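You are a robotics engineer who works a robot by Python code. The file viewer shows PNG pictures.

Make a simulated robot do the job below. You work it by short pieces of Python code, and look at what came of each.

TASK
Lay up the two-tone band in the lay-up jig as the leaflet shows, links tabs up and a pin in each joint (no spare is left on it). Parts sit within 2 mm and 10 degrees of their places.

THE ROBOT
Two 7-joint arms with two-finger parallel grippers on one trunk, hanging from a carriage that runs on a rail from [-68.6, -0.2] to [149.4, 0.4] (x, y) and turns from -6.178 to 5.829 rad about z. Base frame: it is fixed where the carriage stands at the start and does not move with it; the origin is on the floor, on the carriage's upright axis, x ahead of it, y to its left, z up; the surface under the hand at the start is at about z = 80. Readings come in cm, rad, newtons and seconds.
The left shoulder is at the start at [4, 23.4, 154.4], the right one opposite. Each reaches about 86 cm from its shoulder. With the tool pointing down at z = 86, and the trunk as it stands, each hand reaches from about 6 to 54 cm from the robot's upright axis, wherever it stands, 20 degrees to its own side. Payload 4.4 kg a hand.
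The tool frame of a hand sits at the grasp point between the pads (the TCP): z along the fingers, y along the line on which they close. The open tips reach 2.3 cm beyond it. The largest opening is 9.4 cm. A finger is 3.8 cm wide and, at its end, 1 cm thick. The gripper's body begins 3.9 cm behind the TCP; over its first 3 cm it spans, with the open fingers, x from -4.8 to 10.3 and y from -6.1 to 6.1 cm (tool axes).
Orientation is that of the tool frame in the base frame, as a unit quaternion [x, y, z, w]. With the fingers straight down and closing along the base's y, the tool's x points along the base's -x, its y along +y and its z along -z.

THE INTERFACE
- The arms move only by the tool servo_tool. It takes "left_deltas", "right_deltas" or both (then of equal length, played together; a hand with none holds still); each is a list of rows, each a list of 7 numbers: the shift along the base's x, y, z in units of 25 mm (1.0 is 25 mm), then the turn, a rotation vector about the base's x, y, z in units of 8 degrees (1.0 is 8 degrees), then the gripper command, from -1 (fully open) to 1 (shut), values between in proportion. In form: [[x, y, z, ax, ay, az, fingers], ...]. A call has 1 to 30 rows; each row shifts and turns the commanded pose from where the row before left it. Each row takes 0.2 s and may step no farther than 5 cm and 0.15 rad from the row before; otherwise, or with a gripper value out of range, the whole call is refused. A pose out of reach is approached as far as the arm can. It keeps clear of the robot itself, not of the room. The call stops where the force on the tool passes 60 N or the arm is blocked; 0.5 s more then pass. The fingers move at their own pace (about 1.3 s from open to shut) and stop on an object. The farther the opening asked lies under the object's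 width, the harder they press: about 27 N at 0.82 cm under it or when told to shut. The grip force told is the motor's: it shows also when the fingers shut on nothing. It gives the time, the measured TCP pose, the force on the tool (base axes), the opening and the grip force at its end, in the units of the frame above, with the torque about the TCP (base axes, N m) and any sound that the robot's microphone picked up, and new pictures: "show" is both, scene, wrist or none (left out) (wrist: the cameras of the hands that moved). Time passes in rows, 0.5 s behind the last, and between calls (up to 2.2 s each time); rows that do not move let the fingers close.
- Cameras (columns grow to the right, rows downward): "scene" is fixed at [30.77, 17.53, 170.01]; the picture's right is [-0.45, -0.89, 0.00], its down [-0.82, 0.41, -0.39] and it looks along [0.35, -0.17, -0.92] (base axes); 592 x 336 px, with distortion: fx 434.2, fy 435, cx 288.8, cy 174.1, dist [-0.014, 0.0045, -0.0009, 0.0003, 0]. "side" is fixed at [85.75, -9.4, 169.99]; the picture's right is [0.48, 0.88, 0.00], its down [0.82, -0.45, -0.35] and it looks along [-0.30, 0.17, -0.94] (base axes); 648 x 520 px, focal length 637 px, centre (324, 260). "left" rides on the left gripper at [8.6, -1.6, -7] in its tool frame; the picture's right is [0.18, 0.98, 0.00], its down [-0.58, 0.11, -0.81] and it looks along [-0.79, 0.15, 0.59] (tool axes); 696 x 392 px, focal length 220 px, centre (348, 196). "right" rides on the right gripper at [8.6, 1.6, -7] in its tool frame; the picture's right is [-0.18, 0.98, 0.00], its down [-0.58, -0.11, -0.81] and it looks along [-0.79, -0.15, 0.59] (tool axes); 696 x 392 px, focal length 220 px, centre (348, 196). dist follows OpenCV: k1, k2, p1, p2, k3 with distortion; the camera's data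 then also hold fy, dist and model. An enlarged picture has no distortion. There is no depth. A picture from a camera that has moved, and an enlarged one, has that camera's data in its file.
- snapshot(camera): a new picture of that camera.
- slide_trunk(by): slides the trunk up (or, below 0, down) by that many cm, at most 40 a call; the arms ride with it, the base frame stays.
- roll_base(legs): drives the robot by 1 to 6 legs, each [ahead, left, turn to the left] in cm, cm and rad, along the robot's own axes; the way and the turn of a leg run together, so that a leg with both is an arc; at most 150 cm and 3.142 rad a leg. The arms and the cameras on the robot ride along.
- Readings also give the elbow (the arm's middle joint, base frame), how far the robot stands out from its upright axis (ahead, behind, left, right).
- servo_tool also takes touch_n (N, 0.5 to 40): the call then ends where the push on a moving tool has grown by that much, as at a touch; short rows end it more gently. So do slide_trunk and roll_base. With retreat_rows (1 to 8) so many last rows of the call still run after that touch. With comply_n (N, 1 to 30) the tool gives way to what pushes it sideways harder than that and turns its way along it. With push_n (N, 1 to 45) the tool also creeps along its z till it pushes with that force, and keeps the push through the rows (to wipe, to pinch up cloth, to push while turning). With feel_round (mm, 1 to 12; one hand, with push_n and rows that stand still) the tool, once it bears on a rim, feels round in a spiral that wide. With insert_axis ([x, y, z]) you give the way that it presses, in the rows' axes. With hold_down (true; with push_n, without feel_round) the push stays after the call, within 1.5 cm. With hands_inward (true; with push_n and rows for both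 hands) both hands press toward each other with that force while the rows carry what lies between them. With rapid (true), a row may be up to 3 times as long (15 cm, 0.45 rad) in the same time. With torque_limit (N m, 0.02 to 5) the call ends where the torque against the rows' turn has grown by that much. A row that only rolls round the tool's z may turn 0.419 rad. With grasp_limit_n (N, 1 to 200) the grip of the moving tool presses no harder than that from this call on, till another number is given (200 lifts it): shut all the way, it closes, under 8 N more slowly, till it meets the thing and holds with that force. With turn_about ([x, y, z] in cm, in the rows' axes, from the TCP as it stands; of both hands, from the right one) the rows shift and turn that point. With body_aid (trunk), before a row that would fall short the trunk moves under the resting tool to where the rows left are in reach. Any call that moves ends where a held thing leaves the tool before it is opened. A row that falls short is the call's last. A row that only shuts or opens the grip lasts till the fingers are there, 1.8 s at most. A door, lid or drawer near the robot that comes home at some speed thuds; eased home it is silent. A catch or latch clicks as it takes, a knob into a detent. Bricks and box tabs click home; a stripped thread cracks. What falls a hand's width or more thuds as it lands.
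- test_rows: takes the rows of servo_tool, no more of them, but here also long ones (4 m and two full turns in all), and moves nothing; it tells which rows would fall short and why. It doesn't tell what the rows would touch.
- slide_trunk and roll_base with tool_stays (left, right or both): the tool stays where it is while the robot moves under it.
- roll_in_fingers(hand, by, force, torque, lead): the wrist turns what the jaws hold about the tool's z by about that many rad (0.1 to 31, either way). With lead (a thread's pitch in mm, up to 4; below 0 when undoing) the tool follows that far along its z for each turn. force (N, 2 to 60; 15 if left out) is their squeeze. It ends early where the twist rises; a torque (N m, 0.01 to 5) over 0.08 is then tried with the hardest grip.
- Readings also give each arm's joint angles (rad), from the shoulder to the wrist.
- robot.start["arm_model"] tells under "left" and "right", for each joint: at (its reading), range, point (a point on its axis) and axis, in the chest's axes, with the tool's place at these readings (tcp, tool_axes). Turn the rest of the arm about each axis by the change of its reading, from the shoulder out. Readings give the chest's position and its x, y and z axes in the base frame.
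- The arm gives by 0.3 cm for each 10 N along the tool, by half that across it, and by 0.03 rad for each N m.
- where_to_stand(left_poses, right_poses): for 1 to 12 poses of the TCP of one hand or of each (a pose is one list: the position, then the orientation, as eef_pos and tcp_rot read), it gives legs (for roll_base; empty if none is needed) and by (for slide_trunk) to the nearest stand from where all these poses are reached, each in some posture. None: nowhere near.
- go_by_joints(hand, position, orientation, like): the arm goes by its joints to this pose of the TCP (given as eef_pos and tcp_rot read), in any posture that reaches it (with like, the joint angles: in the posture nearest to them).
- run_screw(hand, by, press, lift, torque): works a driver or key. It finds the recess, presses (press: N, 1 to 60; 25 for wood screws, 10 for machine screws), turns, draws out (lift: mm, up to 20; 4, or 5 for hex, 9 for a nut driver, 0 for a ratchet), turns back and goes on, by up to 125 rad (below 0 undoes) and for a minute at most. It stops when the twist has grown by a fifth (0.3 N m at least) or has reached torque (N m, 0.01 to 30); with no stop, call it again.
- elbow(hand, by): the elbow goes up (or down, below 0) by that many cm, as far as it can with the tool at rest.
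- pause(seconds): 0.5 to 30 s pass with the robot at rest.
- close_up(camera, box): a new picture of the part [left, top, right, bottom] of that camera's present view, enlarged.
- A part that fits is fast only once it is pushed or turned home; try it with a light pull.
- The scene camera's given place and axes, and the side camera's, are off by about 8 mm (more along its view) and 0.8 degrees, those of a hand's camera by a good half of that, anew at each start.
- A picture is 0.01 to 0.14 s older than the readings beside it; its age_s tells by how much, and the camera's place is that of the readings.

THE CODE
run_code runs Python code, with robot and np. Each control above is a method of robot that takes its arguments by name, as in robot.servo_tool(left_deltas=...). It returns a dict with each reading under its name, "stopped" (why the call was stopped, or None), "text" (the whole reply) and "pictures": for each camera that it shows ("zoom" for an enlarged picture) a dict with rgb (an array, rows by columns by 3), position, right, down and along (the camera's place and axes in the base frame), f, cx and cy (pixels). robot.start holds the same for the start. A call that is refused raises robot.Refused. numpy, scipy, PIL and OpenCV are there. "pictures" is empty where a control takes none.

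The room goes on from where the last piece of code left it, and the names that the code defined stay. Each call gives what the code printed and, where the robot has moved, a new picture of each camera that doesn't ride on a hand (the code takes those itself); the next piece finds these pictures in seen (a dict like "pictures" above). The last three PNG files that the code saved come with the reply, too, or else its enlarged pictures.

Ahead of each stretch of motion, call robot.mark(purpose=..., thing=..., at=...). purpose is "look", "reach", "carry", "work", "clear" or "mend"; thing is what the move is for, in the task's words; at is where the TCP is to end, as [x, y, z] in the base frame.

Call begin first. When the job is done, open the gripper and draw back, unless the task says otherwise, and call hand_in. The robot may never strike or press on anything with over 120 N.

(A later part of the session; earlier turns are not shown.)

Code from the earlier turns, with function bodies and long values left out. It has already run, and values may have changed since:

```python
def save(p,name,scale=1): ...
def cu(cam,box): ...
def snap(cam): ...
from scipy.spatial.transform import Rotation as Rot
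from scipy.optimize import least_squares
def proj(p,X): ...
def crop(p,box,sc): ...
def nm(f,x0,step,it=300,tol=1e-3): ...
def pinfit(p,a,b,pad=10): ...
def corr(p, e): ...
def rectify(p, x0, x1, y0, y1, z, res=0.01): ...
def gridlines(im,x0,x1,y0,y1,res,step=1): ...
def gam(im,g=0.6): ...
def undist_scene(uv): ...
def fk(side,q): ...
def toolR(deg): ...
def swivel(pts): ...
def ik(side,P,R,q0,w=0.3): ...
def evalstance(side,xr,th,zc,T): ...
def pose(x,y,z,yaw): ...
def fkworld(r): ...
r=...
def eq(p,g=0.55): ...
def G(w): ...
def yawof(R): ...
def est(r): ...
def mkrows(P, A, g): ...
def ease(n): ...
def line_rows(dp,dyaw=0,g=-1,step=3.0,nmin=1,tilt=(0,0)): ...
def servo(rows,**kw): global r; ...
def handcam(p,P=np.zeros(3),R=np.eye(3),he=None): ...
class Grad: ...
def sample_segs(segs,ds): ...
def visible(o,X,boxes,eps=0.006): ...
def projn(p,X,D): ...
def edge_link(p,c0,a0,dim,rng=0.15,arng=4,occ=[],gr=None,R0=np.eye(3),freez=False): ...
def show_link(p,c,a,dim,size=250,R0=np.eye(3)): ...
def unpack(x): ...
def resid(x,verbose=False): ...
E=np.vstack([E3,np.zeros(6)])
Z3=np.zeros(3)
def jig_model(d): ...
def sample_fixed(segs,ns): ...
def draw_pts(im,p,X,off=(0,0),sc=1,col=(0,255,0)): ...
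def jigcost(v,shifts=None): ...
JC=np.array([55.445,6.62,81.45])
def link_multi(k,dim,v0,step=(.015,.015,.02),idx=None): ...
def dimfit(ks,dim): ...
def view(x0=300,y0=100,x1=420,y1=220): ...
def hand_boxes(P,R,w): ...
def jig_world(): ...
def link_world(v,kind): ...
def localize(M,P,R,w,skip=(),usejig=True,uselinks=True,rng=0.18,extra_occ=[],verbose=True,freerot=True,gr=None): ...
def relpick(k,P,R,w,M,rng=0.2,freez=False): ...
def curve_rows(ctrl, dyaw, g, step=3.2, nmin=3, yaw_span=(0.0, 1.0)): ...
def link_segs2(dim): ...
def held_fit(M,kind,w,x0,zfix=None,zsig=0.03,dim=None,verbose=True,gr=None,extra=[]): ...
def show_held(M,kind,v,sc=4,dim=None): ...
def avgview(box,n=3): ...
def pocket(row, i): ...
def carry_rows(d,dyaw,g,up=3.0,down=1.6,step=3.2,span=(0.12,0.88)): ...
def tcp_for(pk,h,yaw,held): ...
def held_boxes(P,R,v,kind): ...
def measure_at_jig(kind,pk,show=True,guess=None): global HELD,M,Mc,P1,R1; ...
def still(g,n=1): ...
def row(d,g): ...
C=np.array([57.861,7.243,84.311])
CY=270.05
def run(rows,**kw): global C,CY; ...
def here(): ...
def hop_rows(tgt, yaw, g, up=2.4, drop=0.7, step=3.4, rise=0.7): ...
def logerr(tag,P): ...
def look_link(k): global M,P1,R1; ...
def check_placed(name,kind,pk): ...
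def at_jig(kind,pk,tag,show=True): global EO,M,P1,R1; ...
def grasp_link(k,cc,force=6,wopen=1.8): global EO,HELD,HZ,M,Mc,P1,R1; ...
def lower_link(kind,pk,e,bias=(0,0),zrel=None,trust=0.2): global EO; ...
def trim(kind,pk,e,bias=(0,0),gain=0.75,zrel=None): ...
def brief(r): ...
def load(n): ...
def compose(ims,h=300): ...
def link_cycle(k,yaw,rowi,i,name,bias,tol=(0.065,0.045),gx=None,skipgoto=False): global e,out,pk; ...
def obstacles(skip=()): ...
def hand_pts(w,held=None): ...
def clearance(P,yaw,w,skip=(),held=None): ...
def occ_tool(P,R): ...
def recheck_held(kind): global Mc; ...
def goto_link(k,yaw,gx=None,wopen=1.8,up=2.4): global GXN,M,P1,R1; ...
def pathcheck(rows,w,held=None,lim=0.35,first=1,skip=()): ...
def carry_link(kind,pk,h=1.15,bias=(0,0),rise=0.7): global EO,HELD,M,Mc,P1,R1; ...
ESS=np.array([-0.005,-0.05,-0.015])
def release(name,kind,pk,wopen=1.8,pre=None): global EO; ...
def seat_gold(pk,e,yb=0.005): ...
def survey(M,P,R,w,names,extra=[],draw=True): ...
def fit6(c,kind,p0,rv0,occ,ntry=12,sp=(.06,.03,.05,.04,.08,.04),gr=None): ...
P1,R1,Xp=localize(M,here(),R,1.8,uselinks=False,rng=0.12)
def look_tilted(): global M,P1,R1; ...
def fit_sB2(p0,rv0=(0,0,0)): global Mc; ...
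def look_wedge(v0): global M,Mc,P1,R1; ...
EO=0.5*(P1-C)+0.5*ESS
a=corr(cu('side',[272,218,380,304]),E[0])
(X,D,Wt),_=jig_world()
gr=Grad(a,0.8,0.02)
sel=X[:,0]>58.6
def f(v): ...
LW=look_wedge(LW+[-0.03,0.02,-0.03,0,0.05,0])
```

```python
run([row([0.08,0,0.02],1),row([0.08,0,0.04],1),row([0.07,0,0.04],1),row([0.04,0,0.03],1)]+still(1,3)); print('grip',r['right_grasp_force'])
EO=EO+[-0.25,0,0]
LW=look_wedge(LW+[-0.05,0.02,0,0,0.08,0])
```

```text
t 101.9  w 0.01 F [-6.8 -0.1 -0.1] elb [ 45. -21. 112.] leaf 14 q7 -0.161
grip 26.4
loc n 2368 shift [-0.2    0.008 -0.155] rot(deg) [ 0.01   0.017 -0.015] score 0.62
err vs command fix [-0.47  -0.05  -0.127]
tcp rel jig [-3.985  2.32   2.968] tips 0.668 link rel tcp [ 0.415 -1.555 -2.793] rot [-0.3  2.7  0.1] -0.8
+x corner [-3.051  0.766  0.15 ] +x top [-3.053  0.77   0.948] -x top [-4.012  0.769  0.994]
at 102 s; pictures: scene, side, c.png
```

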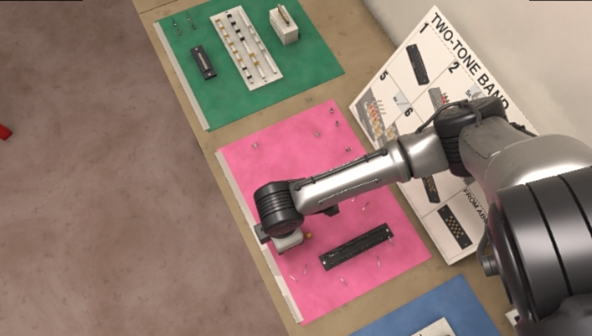

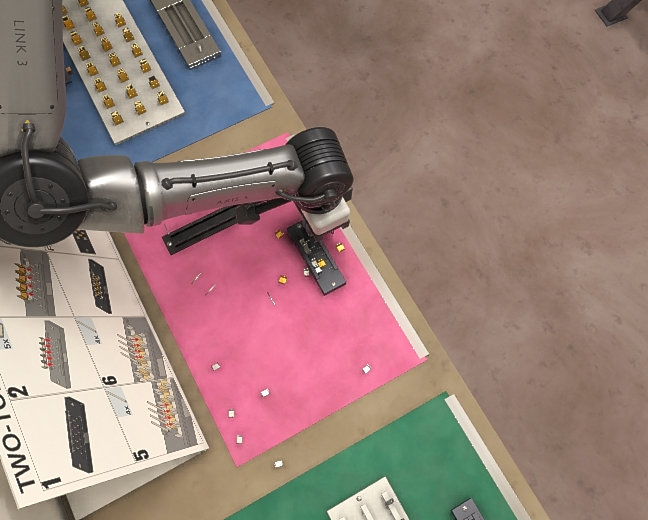

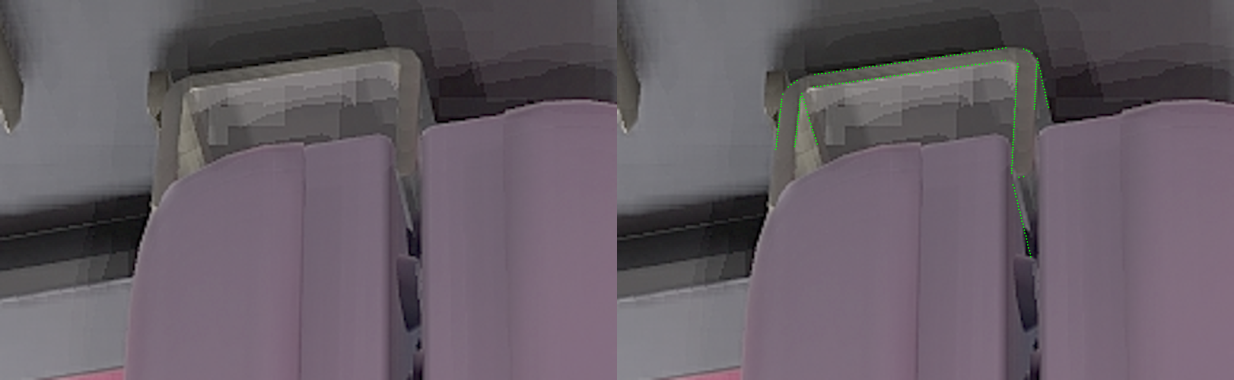

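```python
EO=P1-C
run(still(1,4),grasp_limit_n=12); print('grip',r['right_grasp_force'])
LW=look_wedge(LW+[-0.03,0,0,0,0.05,0])
```

```text
t 102.8  w 0.01 F [-6.9  0.2 -0.1] elb [ 45. -21. 112.] leaf 14 q7 -0.161
grip 25.9
loc n 2369 shift [-0.    -0.001  0.012] rot(deg) [-0.005  0.017 -0.013] score 0.61
err vs command fix [-0.47  -0.051 -0.115]
tcp rel jig [-3.985  2.319  2.98 ] tips 0.68 link rel tcp [ 0.413 -1.565 -2.781] rot [-0.4  2.7  0.1] -0.8
+x corner [-3.053  0.756  0.173] +x top [-3.055  0.761  0.971] -x top [-4.014  0.759  1.017]
at 103 s; pictures: scene, side, c.png
```

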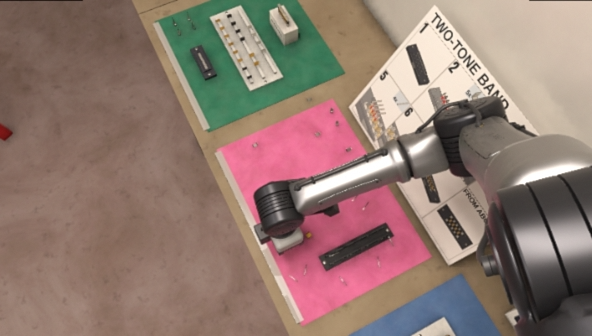

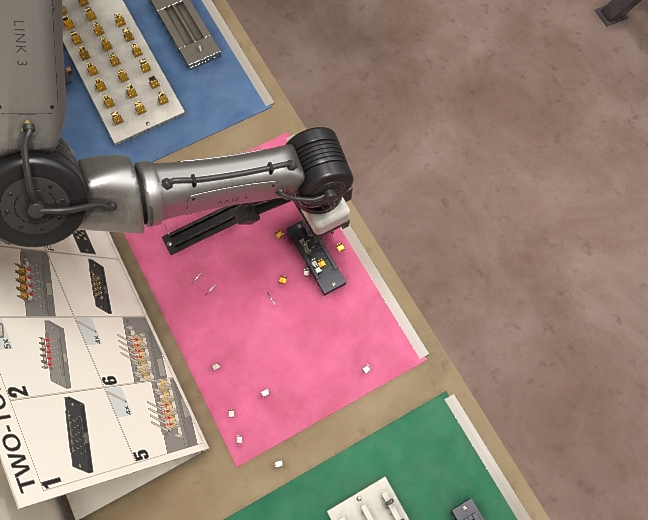

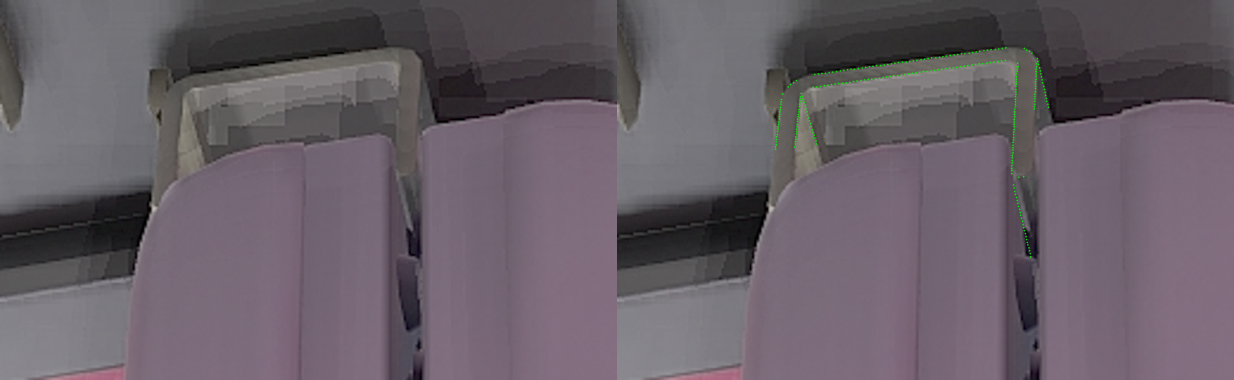

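```python
run([row([0,0,0.06],1),row([0,0,0.06],1),row([0,0,0.06],1),row([0,0,0.04],1)]+still(1,3)); print('grip',r['right_grasp_force'])
EO=EO+[0,0,-0.1]
LW=look_wedge(LW+[-0.02,0,0,0,0.03,0])
```

```text
t 104.3  w 0.01 F [-0.2  0.   0.5] elb [ 45. -21. 112.] leaf 14 q7 -0.159
grip 26.0
loc n 2377 shift [ 0.425 -0.03   0.207] rot(deg) [ 0.003 -0.011  0.033] score 0.61
err vs command fix [-0.045 -0.08  -0.02 ]
tcp rel jig [-3.56   2.29   3.295] tips 0.995 link rel tcp [ 0.439 -1.568 -2.773] rot [-0.5  2.5  0.6] -0.76
+x corner [-2.602  0.728  0.499] +x top [-2.607  0.735  1.297] -x top [-3.566  0.724  1.339]
at 104 s; pictures: scene, side, c.png
```

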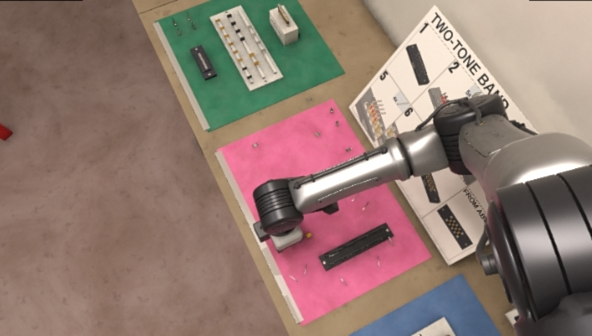

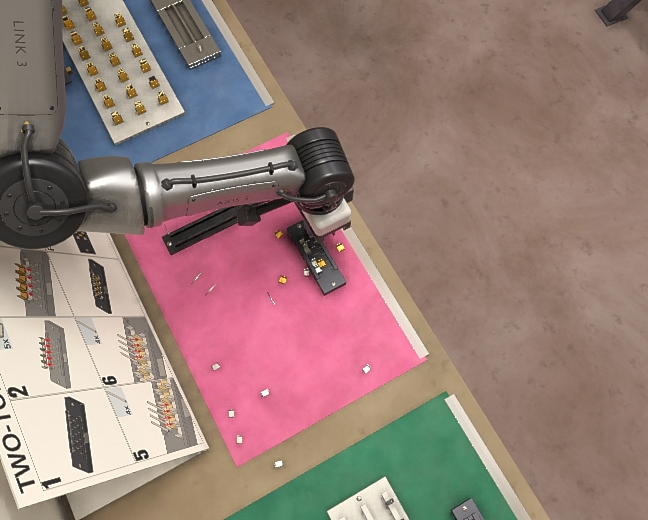

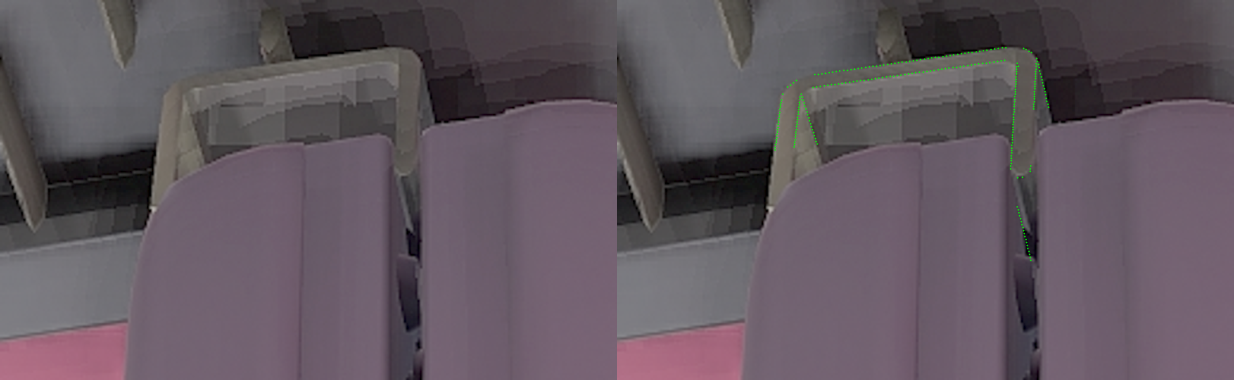

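```python
EO=ESS.copy()
def leftR(az):
    a=np.radians(az); z=np.array([np.cos(a),np.sin(a),0]); x=np.array([0,0,-1.]); return np.c_[x,np.cross(z,x),z]
A=np.array(r['chest axes']).T; o=np.array(r['chest position'])
print(r['left_eef_pos'],r['left_tcp_rot'],r['left_joint angles'])
for L_,az in [((34,10,98),-30),((34,10,98),-10),((30,11,98),-30),((38,10,98),-15),((30,11,102),-20)]:
    Rl=leftR(az); Pl_=np.array(L_)-1.75*Rl[:,2]-[0,0,2.0]
    q,e=ik('left',A.T@(Pl_-o),A.T@Rl,np.array(r['left_joint angles']),w=0.1); pts=fk('left',q)[2]
    Rr=toolR(az%360); Pr=np.array(L_)-1.55*Rr[:,0]+[0,0,2.3]
    q2,e2=ik('right',A.T@(Pr-o),A.T@Rr,np.array(r['right_joint angles']),w=0.1)
    print(L_,az,'left err %.2f'%e,q.round(2),(A@pts[3]+o).round(0),'right err %.2f'%e2,q2.round(2),(A@fk('right',q2)[2][3]+o).round(0))
    print('   ',robot.where_to_stand(left_poses=[list(Pl_)+list(Rot.from_matrix(Rl).as_quat())],right_poses=[list(Pr)+list(Rot.from_matrix(Rr).as_quat())])['text'].replace('\n',' '))
```

```text
[3.52, 56.87, 99.53] [-0.584, 0.812, -0.001, -0.001] [0.597, 0.384, -0.691, 1.494, 0.653, -1.747, 0.606]
(34, 10, 98) -30 left err 0.00 [-0.27 -0.31 -0.55  1.42  1.25 -1.2  -1.8 ] [ -7.   1. 106.] right err 2.10 [-0.5   0.14 -0.07  2.47  0.1  -1.97 -1.21] [ 27. -20. 106.]
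    legs: [[0.59, -1.74, 0.0]] by: 0.0
(34, 10, 98) -10 left err 0.00 [ 0.21  0.1  -1.49  1.5   0.45  0.15 -0.23] [-15.  19. 104.] right err 2.93 [-0.48 -0.36  0.21  2.47 -0.23 -1.92 -2.16] [ 11. -13. 108.]
    legs: [] by: 0.0
(30, 11, 98) -30 left err 0.00 [-0.3  -0.23 -0.53  1.52  1.29 -1.24 -1.78] [-10.   0. 105.] right err 1.86 [-0.44  0.29 -0.33  2.47  0.12 -1.97 -0.91] [ 33. -19. 106.]
    legs: [] by: 0.0
(38, 10, 98) -15 left err 0.00 [ 0.34 -0.   -1.58  1.37  0.38  0.19 -0.04] [-10.  22. 105.] right err 0.00 [-0.19  1.03 -0.64  2.47  0.59 -1.56 -0.59] [ 57. -15. 120.]
    legs: [[1.0, -2.97, 0.0]] by: 0.0
(30, 11, 102) -20 left err 0.00 [-0.4  -0.19 -0.59  1.71  1.25 -1.05 -1.68] [-12.  -3. 106.] right err 11.64 [-0.15  0.6  -0.63  2.47  0.42 -1.97 -0.61] [ 45. -12. 109.]
    legs: [[0.0, 0.0, -0.262]] by: 0.0
at 104 s; pictures: scene, side
```

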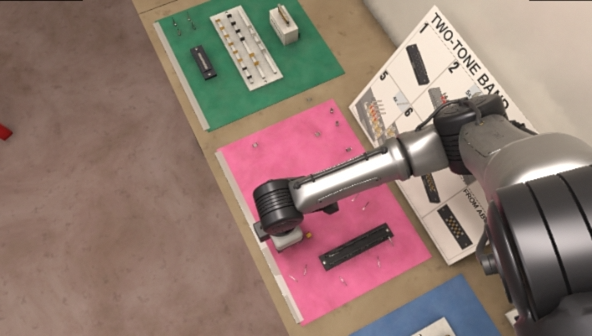

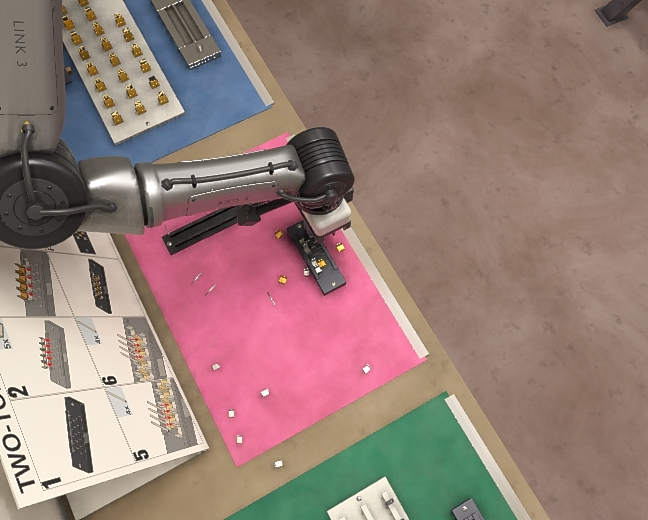

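```python
AZ=-10; Lm=np.array([46,9,97.5]); WR=4.0
Rl=leftR(AZ); Rr=toolR(AZ%360)
Pr=Lm+[0,0,2.3]-Rr@np.array([1.55,-(WR/2+0.46),0])
PLg=Lm-1.75*Rl[:,2]-[0,0,1.87+0.12]; PL0=PLg-2.0*Rl[:,2]-[0,0,0.9]
def fkl(r):
    p,R,pts=fk('left',r['left_joint angles']); A=np.array(r['chest axes']).T; return A@p+np.array(r['chest position']),A@R
Pl0=0.5*fkl(r)[0]+0.5*np.array(r['left_eef_pos']); Rl0=Rot.from_quat(r['left_tcp_rot']).as_matrix()
rv=Rot.from_matrix(Rl@Rl0.T).as_rotvec(); print(np.degrees(np.linalg.norm(rv)),Pl0,PL0,Pr)
n=20; s=ease(n); t=s[:,None]
ctrl=[Pl0,Pl0+[14,-8,3],PL0-12*Rl[:,2]+[0,4,2],PL0]
B=(1-t)**3*ctrl[0]+3*t*(1-t)**2*ctrl[1]+3*t*t*(1-t)*ctrl[2]+t**3*ctrl[3]
sr=np.r_[ease(17),1,1,1][:,None]
lrows=mkrows(B-Pl0,sr*np.degrees(rv),G(2.4))
sr=np.r_[ease(14),[1]*6][:,None]; d=Pr-here(); Pp=sr*d; Pp[:,2]=d[2]*(1-(1-sr[:,0])**1.6)
rrows=mkrows(Pp,np.r_[0,0,ease(13),[1]*5][:,None]*np.array([0,0,(AZ%360)-CY]),[1,1]+[G(WR)]*18)
print(np.abs(np.array(lrows)).max(0),np.linalg.norm(np.array(lrows)[:,:3],axis=1).max()*2.5,np.abs(np.array(rrows)).max(0))
low=[]
for i in range(n+1):
    R=Rot.from_rotvec(np.r_[ease(17),1,1,1][i]*rv).as_matrix()@Rl0; cam=B[i]+R@[10.6,-1.6,-8]; low.append(cam.round(0))
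print(np.array(low)[::3])
print(robot.test_rows(left_deltas=lrows,right_deltas=rrows)['text'])
```

```text
115.27901717599242 [ 3.517 56.836 99.553] [42.307  9.651 94.61 ] [44.046  6.847 99.8  ]
[0.909 1.322 0.211 0.406 0.682 0.516 0.489] 3.9597022047016646 [0.258 0.069 0.719 0.    0.    0.89  1.   ]
[[  2.  46. 108.]
 [  4.  42. 106.]
 [  7.  35. 102.]
 [ 11.  27.  97.]
 [ 17.  21.  92.]
 [ 25.  16.  87.]
 [ 32.  11.  84.]]
every row is in reach
at 104 s; pictures: scene, side
```

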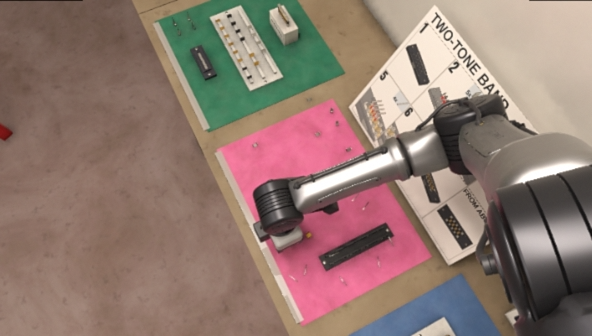

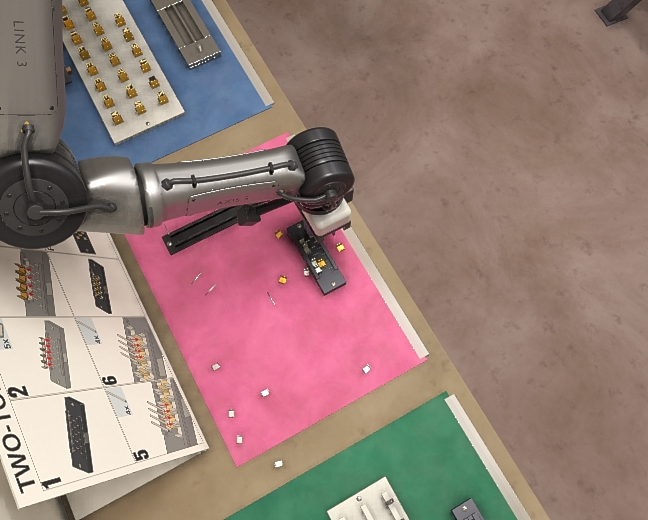

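```python
Lm=np.array([46,9,99.0])
Pr=Lm+[0,0,2.3]-Rr@np.array([1.55,-0.44,0])
PLg=Lm-1.75*Rl[:,2]-[0,0,1.87+0.12]; PL0=PLg-1.3*Rl[:,2]-[0,0,0.8]
t=s[:,None]; ctrl=[Pl0,Pl0+[14,-8,3],PL0-12*Rl[:,2]+[0,4,0],PL0]
B=(1-t)**3*ctrl[0]+3*t*(1-t)**2*ctrl[1]+3*t*t*(1-t)*ctrl[2]+t**3*ctrl[3]
lrows=mkrows(B-Pl0,np.r_[ease(17),1,1,1][:,None]*np.degrees(rv),G(2.4))+still(G(2.4),2)
sr=np.r_[ease(14),[1]*6][:,None]; d=Pr-here(); Pp=sr*d; Pp[:,2]=d[2]*(1-(1-sr[:,0])**1.6)
rrows=mkrows(Pp,np.r_[0,0,ease(13),[1]*5][:,None]*np.array([0,0,(AZ%360)-CY]),1)+still(1,2)
tr=robot.test_rows(left_deltas=lrows,right_deltas=rrows); print(tr['text']); assert 'every row' in tr['text']
robot.mark(purpose='mend',thing='steel link',at=[float(x) for x in Pr])
def run2(lrows,rrows=None,**kw):
    global r,C,CY
    a=dict(left_deltas=lrows); 
    if rrows is not None: a['right_deltas']=rrows
    r=robot.servo_tool(**a,**kw)
    if rrows is not None: A_=np.array(rrows); C=C+A_[:,:3].sum(0)*2.5; CY+=A_[:,5].sum()*8
    brief(r); print('left',r['left_eef_pos'],'w',r['left_width'],'grip',r['left_grasp_force'],'F',r.get('left_mean force',r['left_ft_force']),'elb',r['left_elbow'],'zc',r['chest position'][2])
    if r['stopped']: print(r['text']); raise RuntimeError('stopped')
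run2(lrows,rrows)
print('right est',est(r)[0],'want',Pr,'left fk',fkl(r)[0],'want',PL0); print(Rot.from_quat(r['left_tcp_rot']).as_matrix())
M=view(270,90,450,230); save(gam(M['rgb'],0.6),'a.png',1.1); pl=snap('left'); save(pl,'b.png')
```

```text
every row is in reach
t 111.5  w 0.01 F [ 0.  -0.1  0.2] elb [ 58. -20. 125.] leaf 22 q7 -0.876
left [43.0, 9.58, 96.22] w 2.38 grip 0.1 F [-0.08, -0.33, -0.17] elb [-0.54, 24.12, 109.01] zc 140.43
right est [ 44.303   8.827 101.247] want [ 44.397   8.836 101.3  ] left fk [42.846  9.551 96.326] want [42.996  9.53  96.21 ]
[[ 0.004  0.175  0.985]
 [ 0.002  0.985 -0.175]
 [-1.     0.003  0.004]]
at 112 s; pictures: scene, side, a.png, b.png
```

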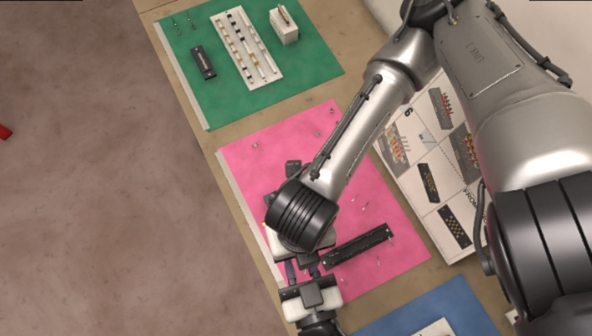

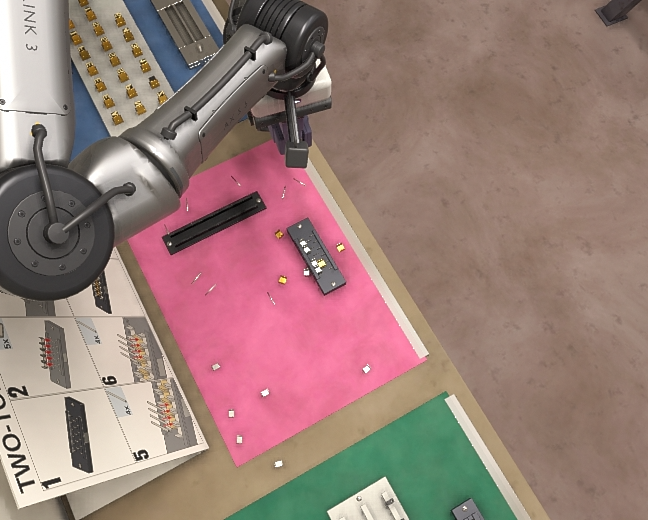

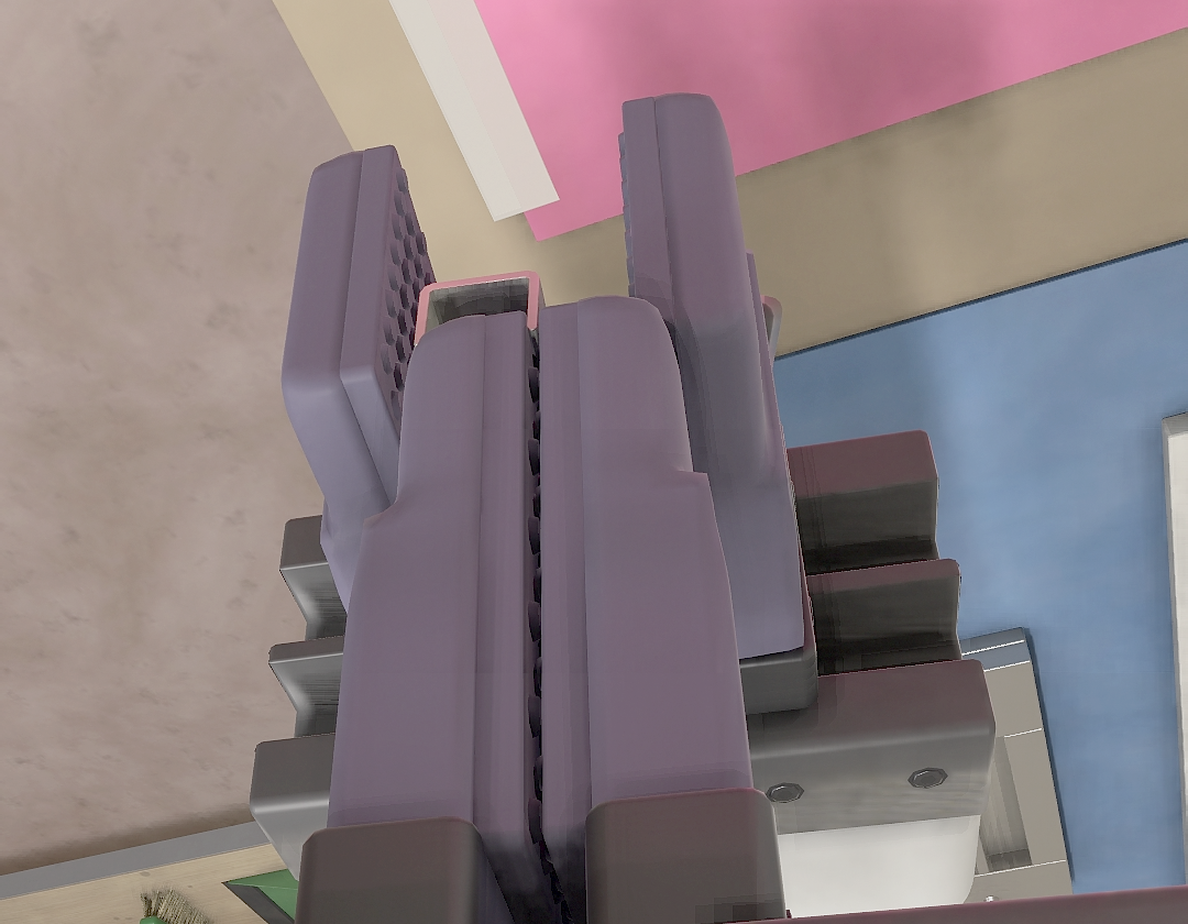

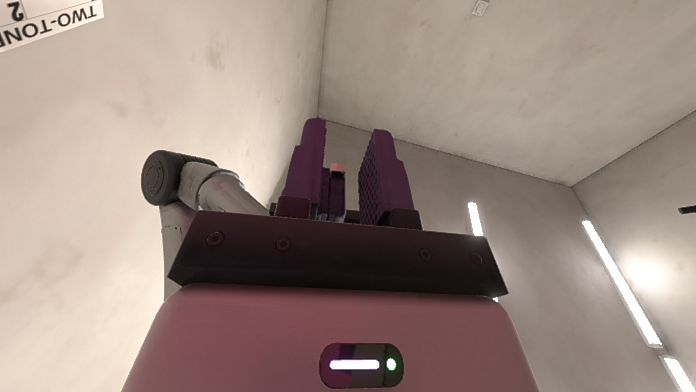

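```python
def left_in_right(M,pts,sc):
    c=handcam(M); Rr_=Rot.from_quat(r['right_tcp_rot']).as_matrix(); Rl_=Rot.from_quat(r['left_tcp_rot']).as_matrix(); Rrel=Rr_.T@Rl_; w=r['left_width']
    kin=Rr_.T@(0.5*fkl(r)[0]+0.5*np.array(r['left_eef_pos'])-est(r)[0])
    def f(t):
        out=[]
        for (sx,sy,dy),uv in pts:
            X=t+Rrel@np.array([sx*1.868,sy*(w/2+dy),2.282]); out+=list(proj(c,X)[0]-np.array(uv)/sc)
        return np.array(out)
    s=least_squares(f,kin); print('kin',kin,'seen',s.x,'res',s.fun.round(1)); print(Rrel.round(3)); return s.x,kin,Rrel
tl,kin,Rrel=left_in_right(M,[((1,1,.424),(363,151)),((-1,1,.424),(341,375)),((1,-1,.424),(654,97)),((1,1,.095),(394,146)),((1,-1,.095),(624,102))],1.1)
Mc=avgview((300,110,416,175),3); cw=handcam(Mc,Z3,toolR(270))
outs=fit6(cw,'s',LW[:3],LW[3:],hand_boxes(Z3,toolR(270),0.11),ntry=8); v=outs[0][0]; print('link in right tool',v[:3]@toolR(270),np.degrees(v[3:]),outs[0][1])
```

```text
kin [-1.509 -0.467  4.969] seen [-1.593 -0.477  5.078] res [ 2.1 -1.4 -0.7  1.4 -0.5  0.4 -0.1 -1.5 -0.7  0.8]
[[ 0.    -0.005  1.   ]
 [-0.001 -1.    -0.005]
 [ 1.    -0.001 -0.   ]]
link in right tool [ 1.55  -0.462  2.777] [ 0.421  1.339 -0.789] -0.8537891355315105
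at 112 s; pictures: 1298_zoom.png, 1299_zoom.png, 1300_zoom.png
```

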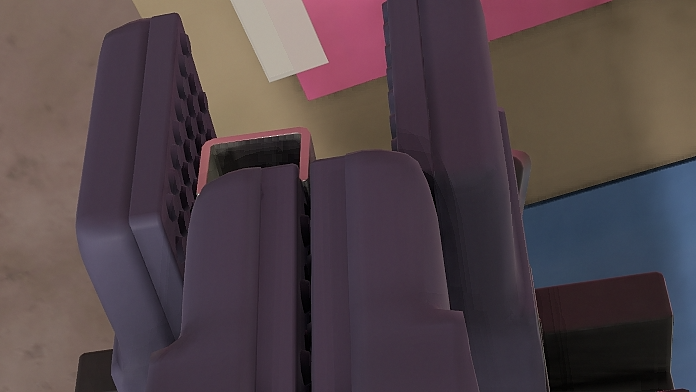

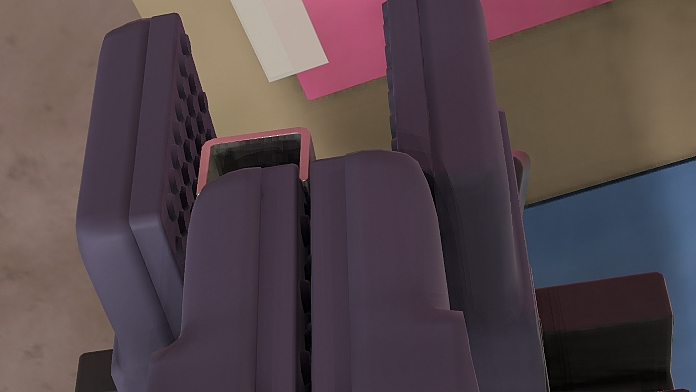

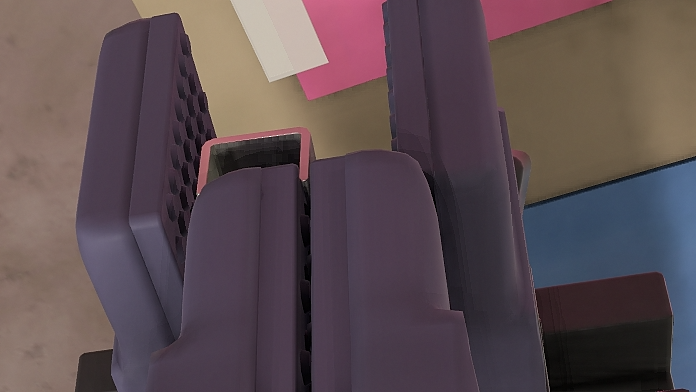

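```python
dl=Rr@np.array([1.36,0.015,-0.76]); g=G(2.4)
robot.mark(purpose='mend',thing='steel link',at=[float(x) for x in np.array(r['left_eef_pos'])+dl])
run2([row(dl*[0.45,0.45,0.25],g),row(dl*[0.4,0.4,0.35],g),row(dl*[0.15,0.15,0.28],g),row(dl*[0,0,0.12],g)]+still(g,2))
M=view(270,70,450,210); save(gam(M['rgb'],0.6),'a.png',1.1)
```

```text
t 111.8  w 0.01 F [0.7 0.2 0. ] elb [ 58. -20. 125.] leaf 22 q7 -0.876
left [43.0, 9.59, 96.22] w 2.38 grip 0.1 F [0.7, -0.3, -0.1] elb [-0.54, 24.12, 109.01] zc 140.43
at 112 s; pictures: scene, side, a.png
```

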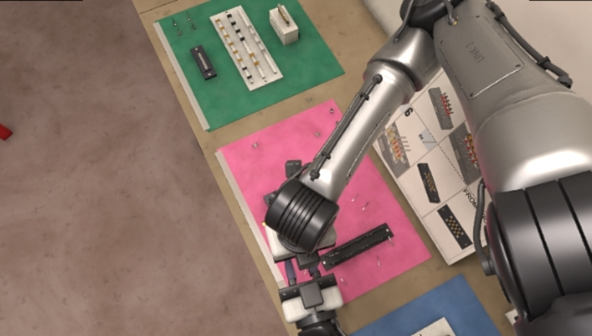

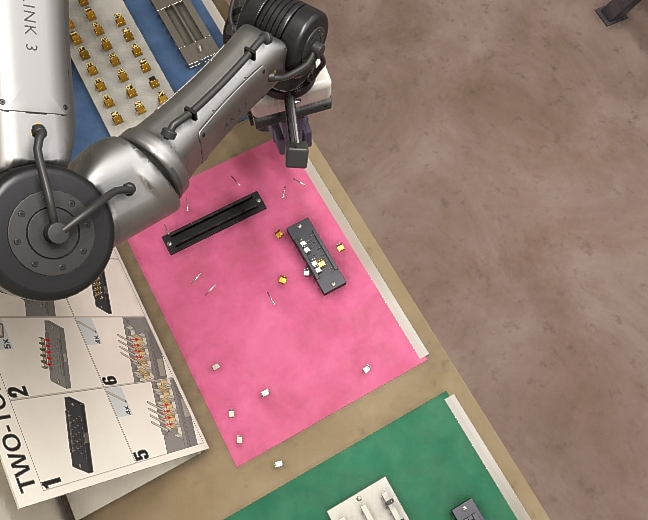

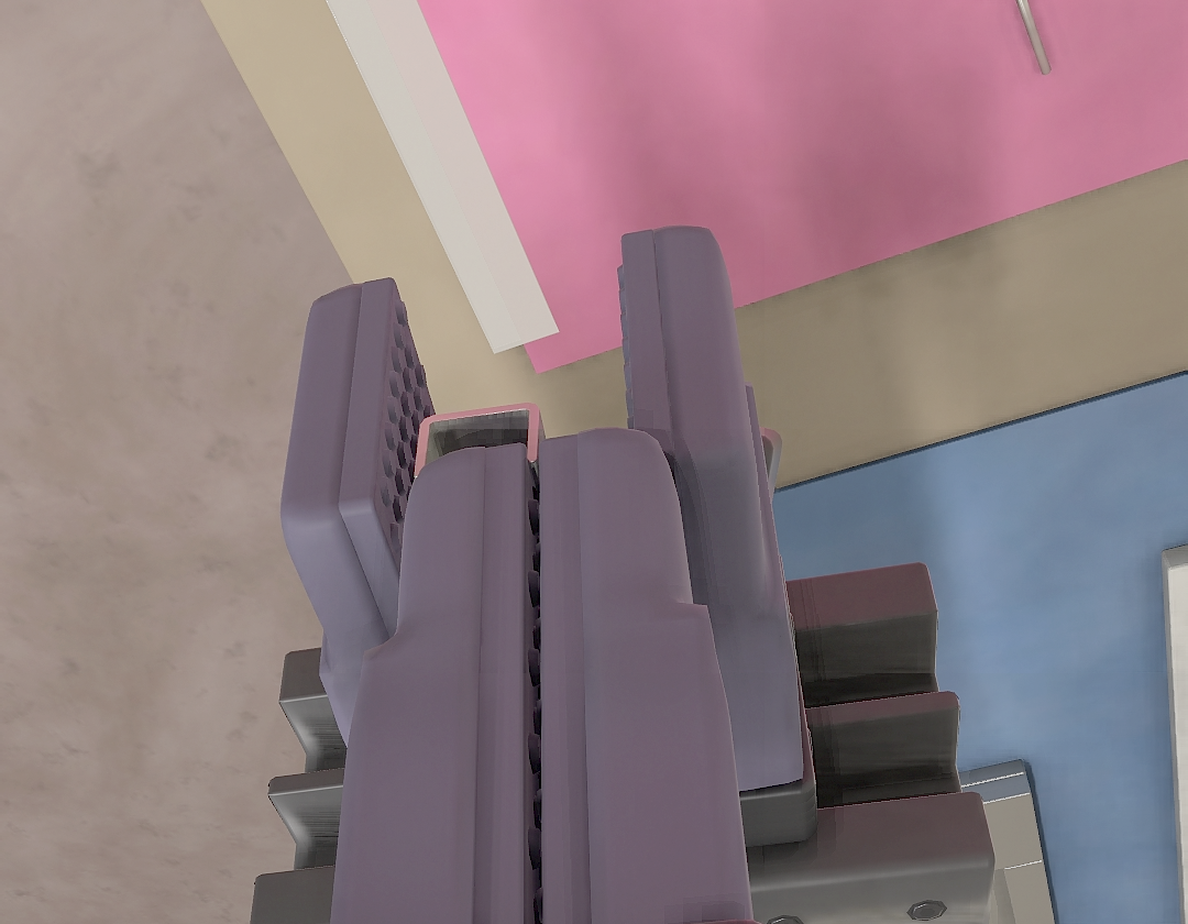

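```python
print([l for l in r['text'].split('\n') if not l.startswith(('left_','right_','chest','trunk','stands','robot x'))])
for d_ in ([1.36,0.015,-0.76],[1.36,0,0],[0,0,-0.76],[0,0,-0.3],[0.3,0,0]):
    print(d_,robot.test_rows(left_deltas=[row(Rr@np.array(d_),g)])['text'])
print('right down',robot.test_rows(right_deltas=[row(Rr@np.array([-1.36,0,0.76]),1)])['text'])
```

```text
['t: 111.8', "left hand out of reach, approached as far as the arm can: row 1 (row 1: the arm would meet the robot's body; short by 0.6 cm and 0.0 rad)", "left joints allow a turn about the tool's z of: [0.0, -0.524]"]
[1.36, 0.015, -0.76] left hand would fall short: row 1 (row 1: the arm would meet the robot's body; short by 1.5 cm and 0.0 rad; the last pose is in reach with the trunk moved by -30.0 cm; with body_aid the robot looks for a place from which the rows are in reach)
[1.36, 0, 0] left hand would fall short: row 1 (row 1: the arm would meet the robot's body; short by 1.4 cm and 0.0 rad; the last pose is in reach with the trunk moved by -30.0 cm; with body_aid the robot looks for a place from which the rows are in reach)
[0, 0, -0.76] every row is in reach
[0, 0, -0.3] every row is in reach
[0.3, 0, 0] every row is in reach
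right down every row is in reach
at 112 s; pictures: scene, side
```

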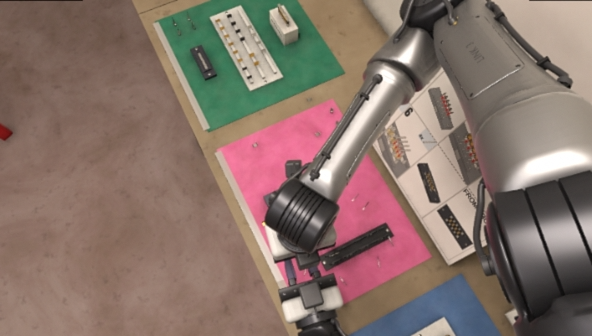

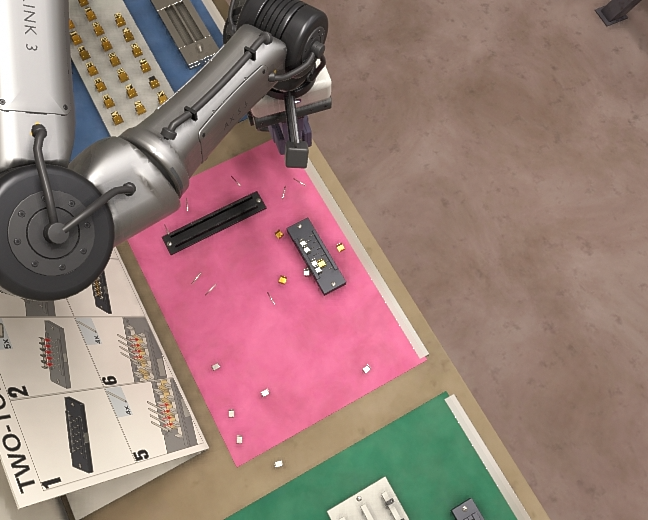

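```python
dr=Rr@np.array([-1.36,-0.015,0.76])
robot.mark(purpose='mend',thing='steel link',at=[float(x) for x in here()+dr])
run([row(dr*[0.45,0.45,0.25],1),row(dr*[0.4,0.4,0.35],1),row(dr*[0.15,0.15,0.28],1),row(dr*[0,0,0.12],1)]+still(1,2))
print([l for l in r['text'].split('\n') if 'reach' in l], r['left_eef_pos'], r['left_mean force'])
M=view(270,70,450,210); save(gam(M['rgb'],0.6),'a.png',1.1)
```

```text
t 113.1  w 0.01 F [-0.2  0.2 -0. ] elb [ 57. -20. 123.] leaf 21 q7 -0.869
[] [43.0, 9.6, 96.22] [-0.28, 0.18, -0.24]
at 113 s; pictures: scene, side, a.png
```

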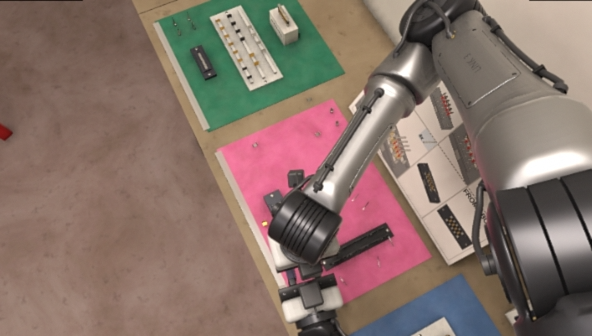

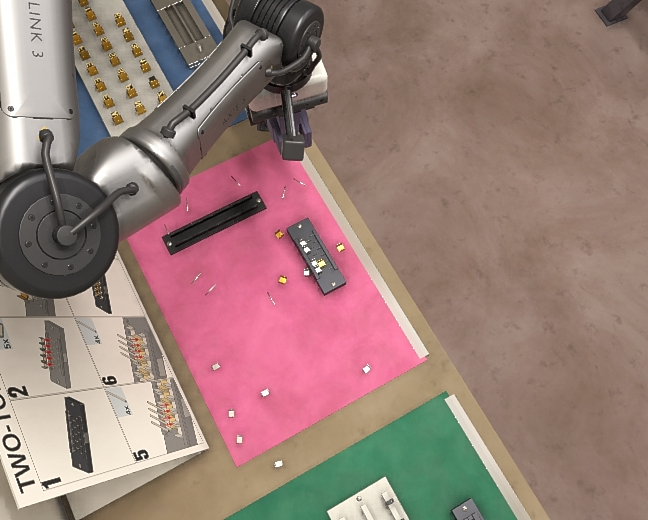

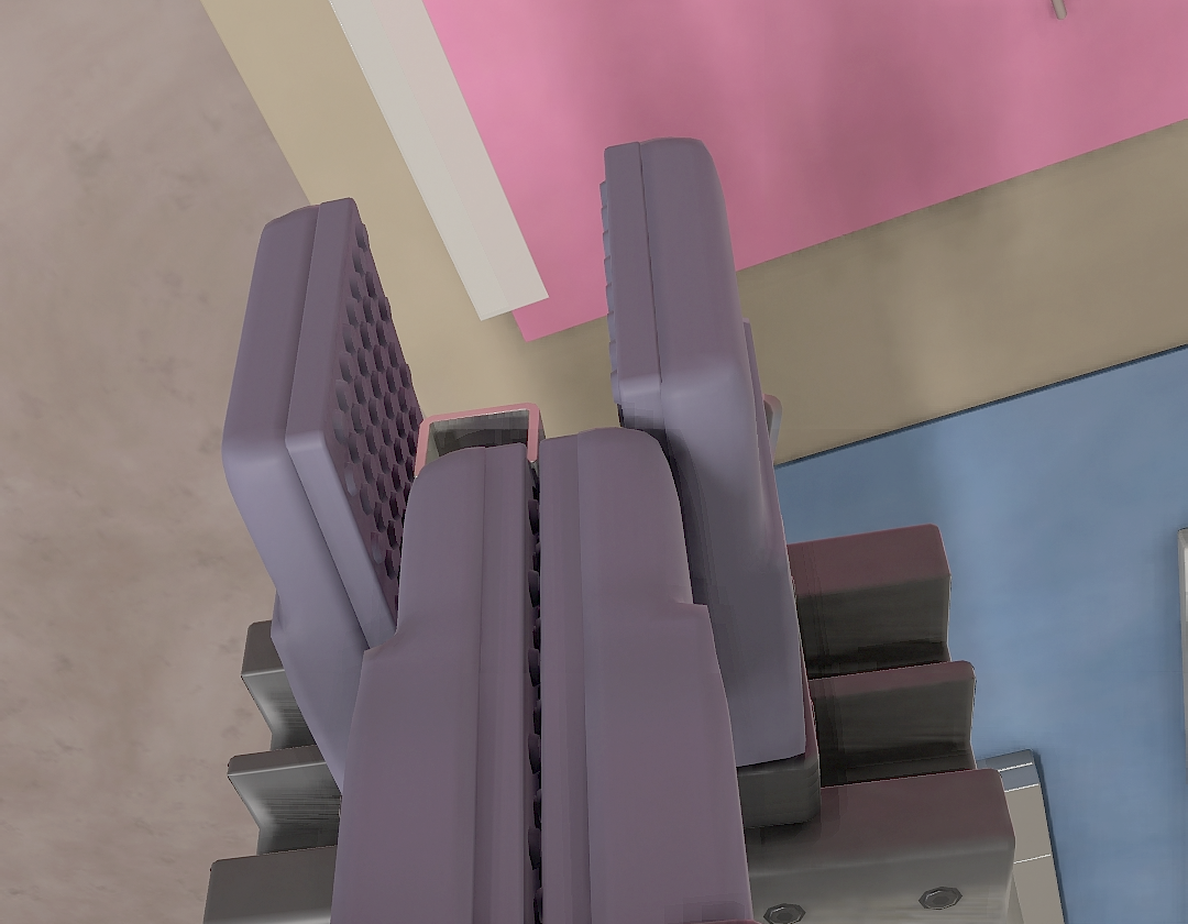

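```python
tl,kin,Rrel=left_in_right(M,[((1,1,.424),(320,204)),((-1,1,.424),(287,441)),((1,-1,.424),(638,143)),((-1,-1,.424),(661,385)),((1,1,.095),(353,199)),((1,-1,.095),(607,149))],1.1)
print('left top edge below right tips',tl[2]-1.87-2.3,'left tips x',tl[0]+2.3)
print(robot.test_rows(left_deltas=still(1,1))['text'])
```

```text
kin [-0.099 -0.428  4.291] seen [-0.224 -0.492  4.377] res [ 2.1 -0.4 -0.9  2.9  1.1 -0.  -1.3 -1.7  0.5 -1.3 -1.1  0.3]
[[ 0.    -0.006  1.   ]
 [ 0.001 -1.    -0.006]
 [ 1.     0.001 -0.   ]]
left top edge below right tips 0.20653411733039295 left tips x 2.0764086143454037
every row is in reach
at 113 s; pictures: scene, side
```

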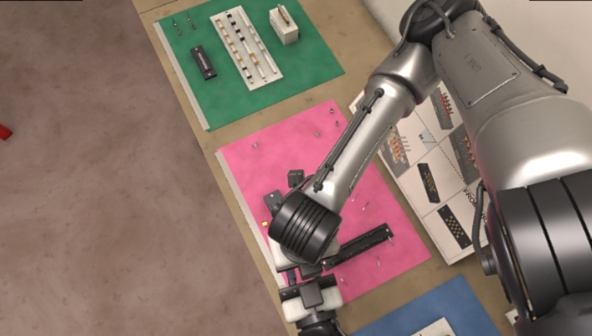

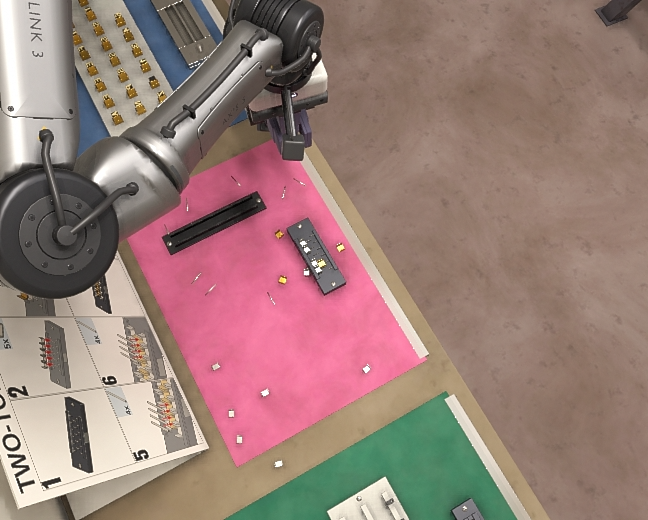

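```python
robot.mark(purpose='mend',thing='steel link',at=[float(x) for x in here()])
g=G(2.4)
run2(still(g,2)+still(1,1),[row(Rr@np.array([0,-0.02,0.07]),1)]+still(1,2),grasp_limit_n=200)
M1=view(300,110,416,175)
assert 0.85<r['left_width']<1.1
sh=Rr@np.array([0,0.25,0])
run([row(sh*0.3,G(0.5)),row(sh*0.7,G(0.5))]+still(G(0.5),3)); print(r['left_mean force'],r['left_width'])
M2=view(300,110,416,175); compose([gam(M1['rgb'],0.6),gam(M2['rgb'],0.6)],390)
```

```text
t 114.4  w 0.01 F [-0.3  0.3  0.5] elb [ 57. -20. 123.] leaf 21 q7 -0.873
left [43.0, 9.62, 96.17] w 0.95 grip 26.6 F [-0.19, -0.35, -0.29] elb [-0.9, 24.13, 108.7] zc 140.43
t 115.8  w 0.4 F [ 0.9 -0.9  2.3] elb [ 57. -20. 123.] leaf 21 q7 -0.878
[-0.54, 0.82, -0.36] 0.95
at 116 s; pictures: scene, side, c.png
```

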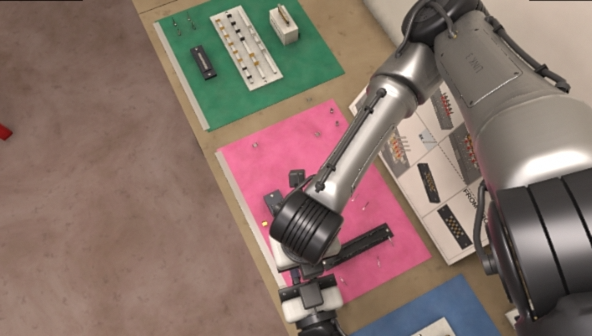

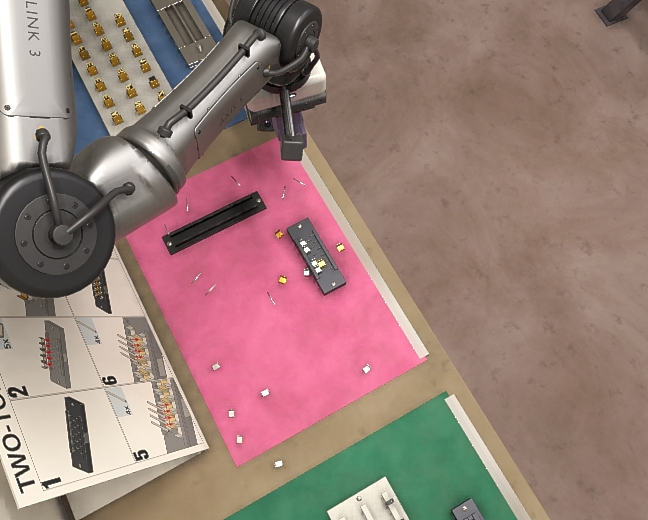

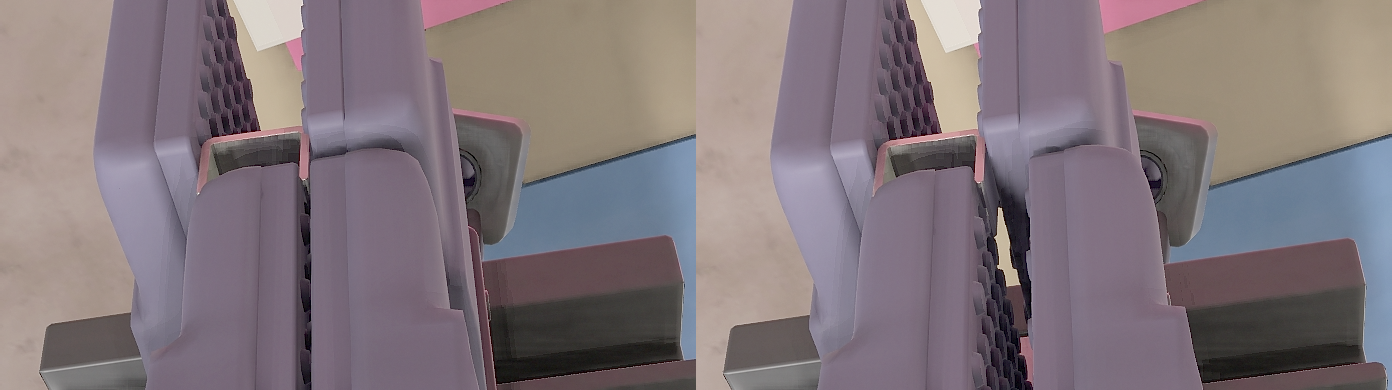

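```python
g=G(0.5); robot.mark(purpose='mend',thing='steel link',at=[float(x) for x in here()+[0,0,1.2]])
run([row([0,0,0.2],g)]*6+still(g,3)); print(r['left_mean force'],r['left_width'],r['left_eef_pos'])
M2=view(290,90,406,155); save(gam(M2['rgb'],0.6),'a.png',1.5)
```

```text
t 117.7  w 0.42 F [  4.6   0.1 -12.7] elb [ 57. -20. 124.] leaf 21 q7 -0.869
[-4.27, -0.15, 12.96] 0.95 [43.01, 9.49, 96.71]
at 118 s; pictures: scene, side, a.png
```

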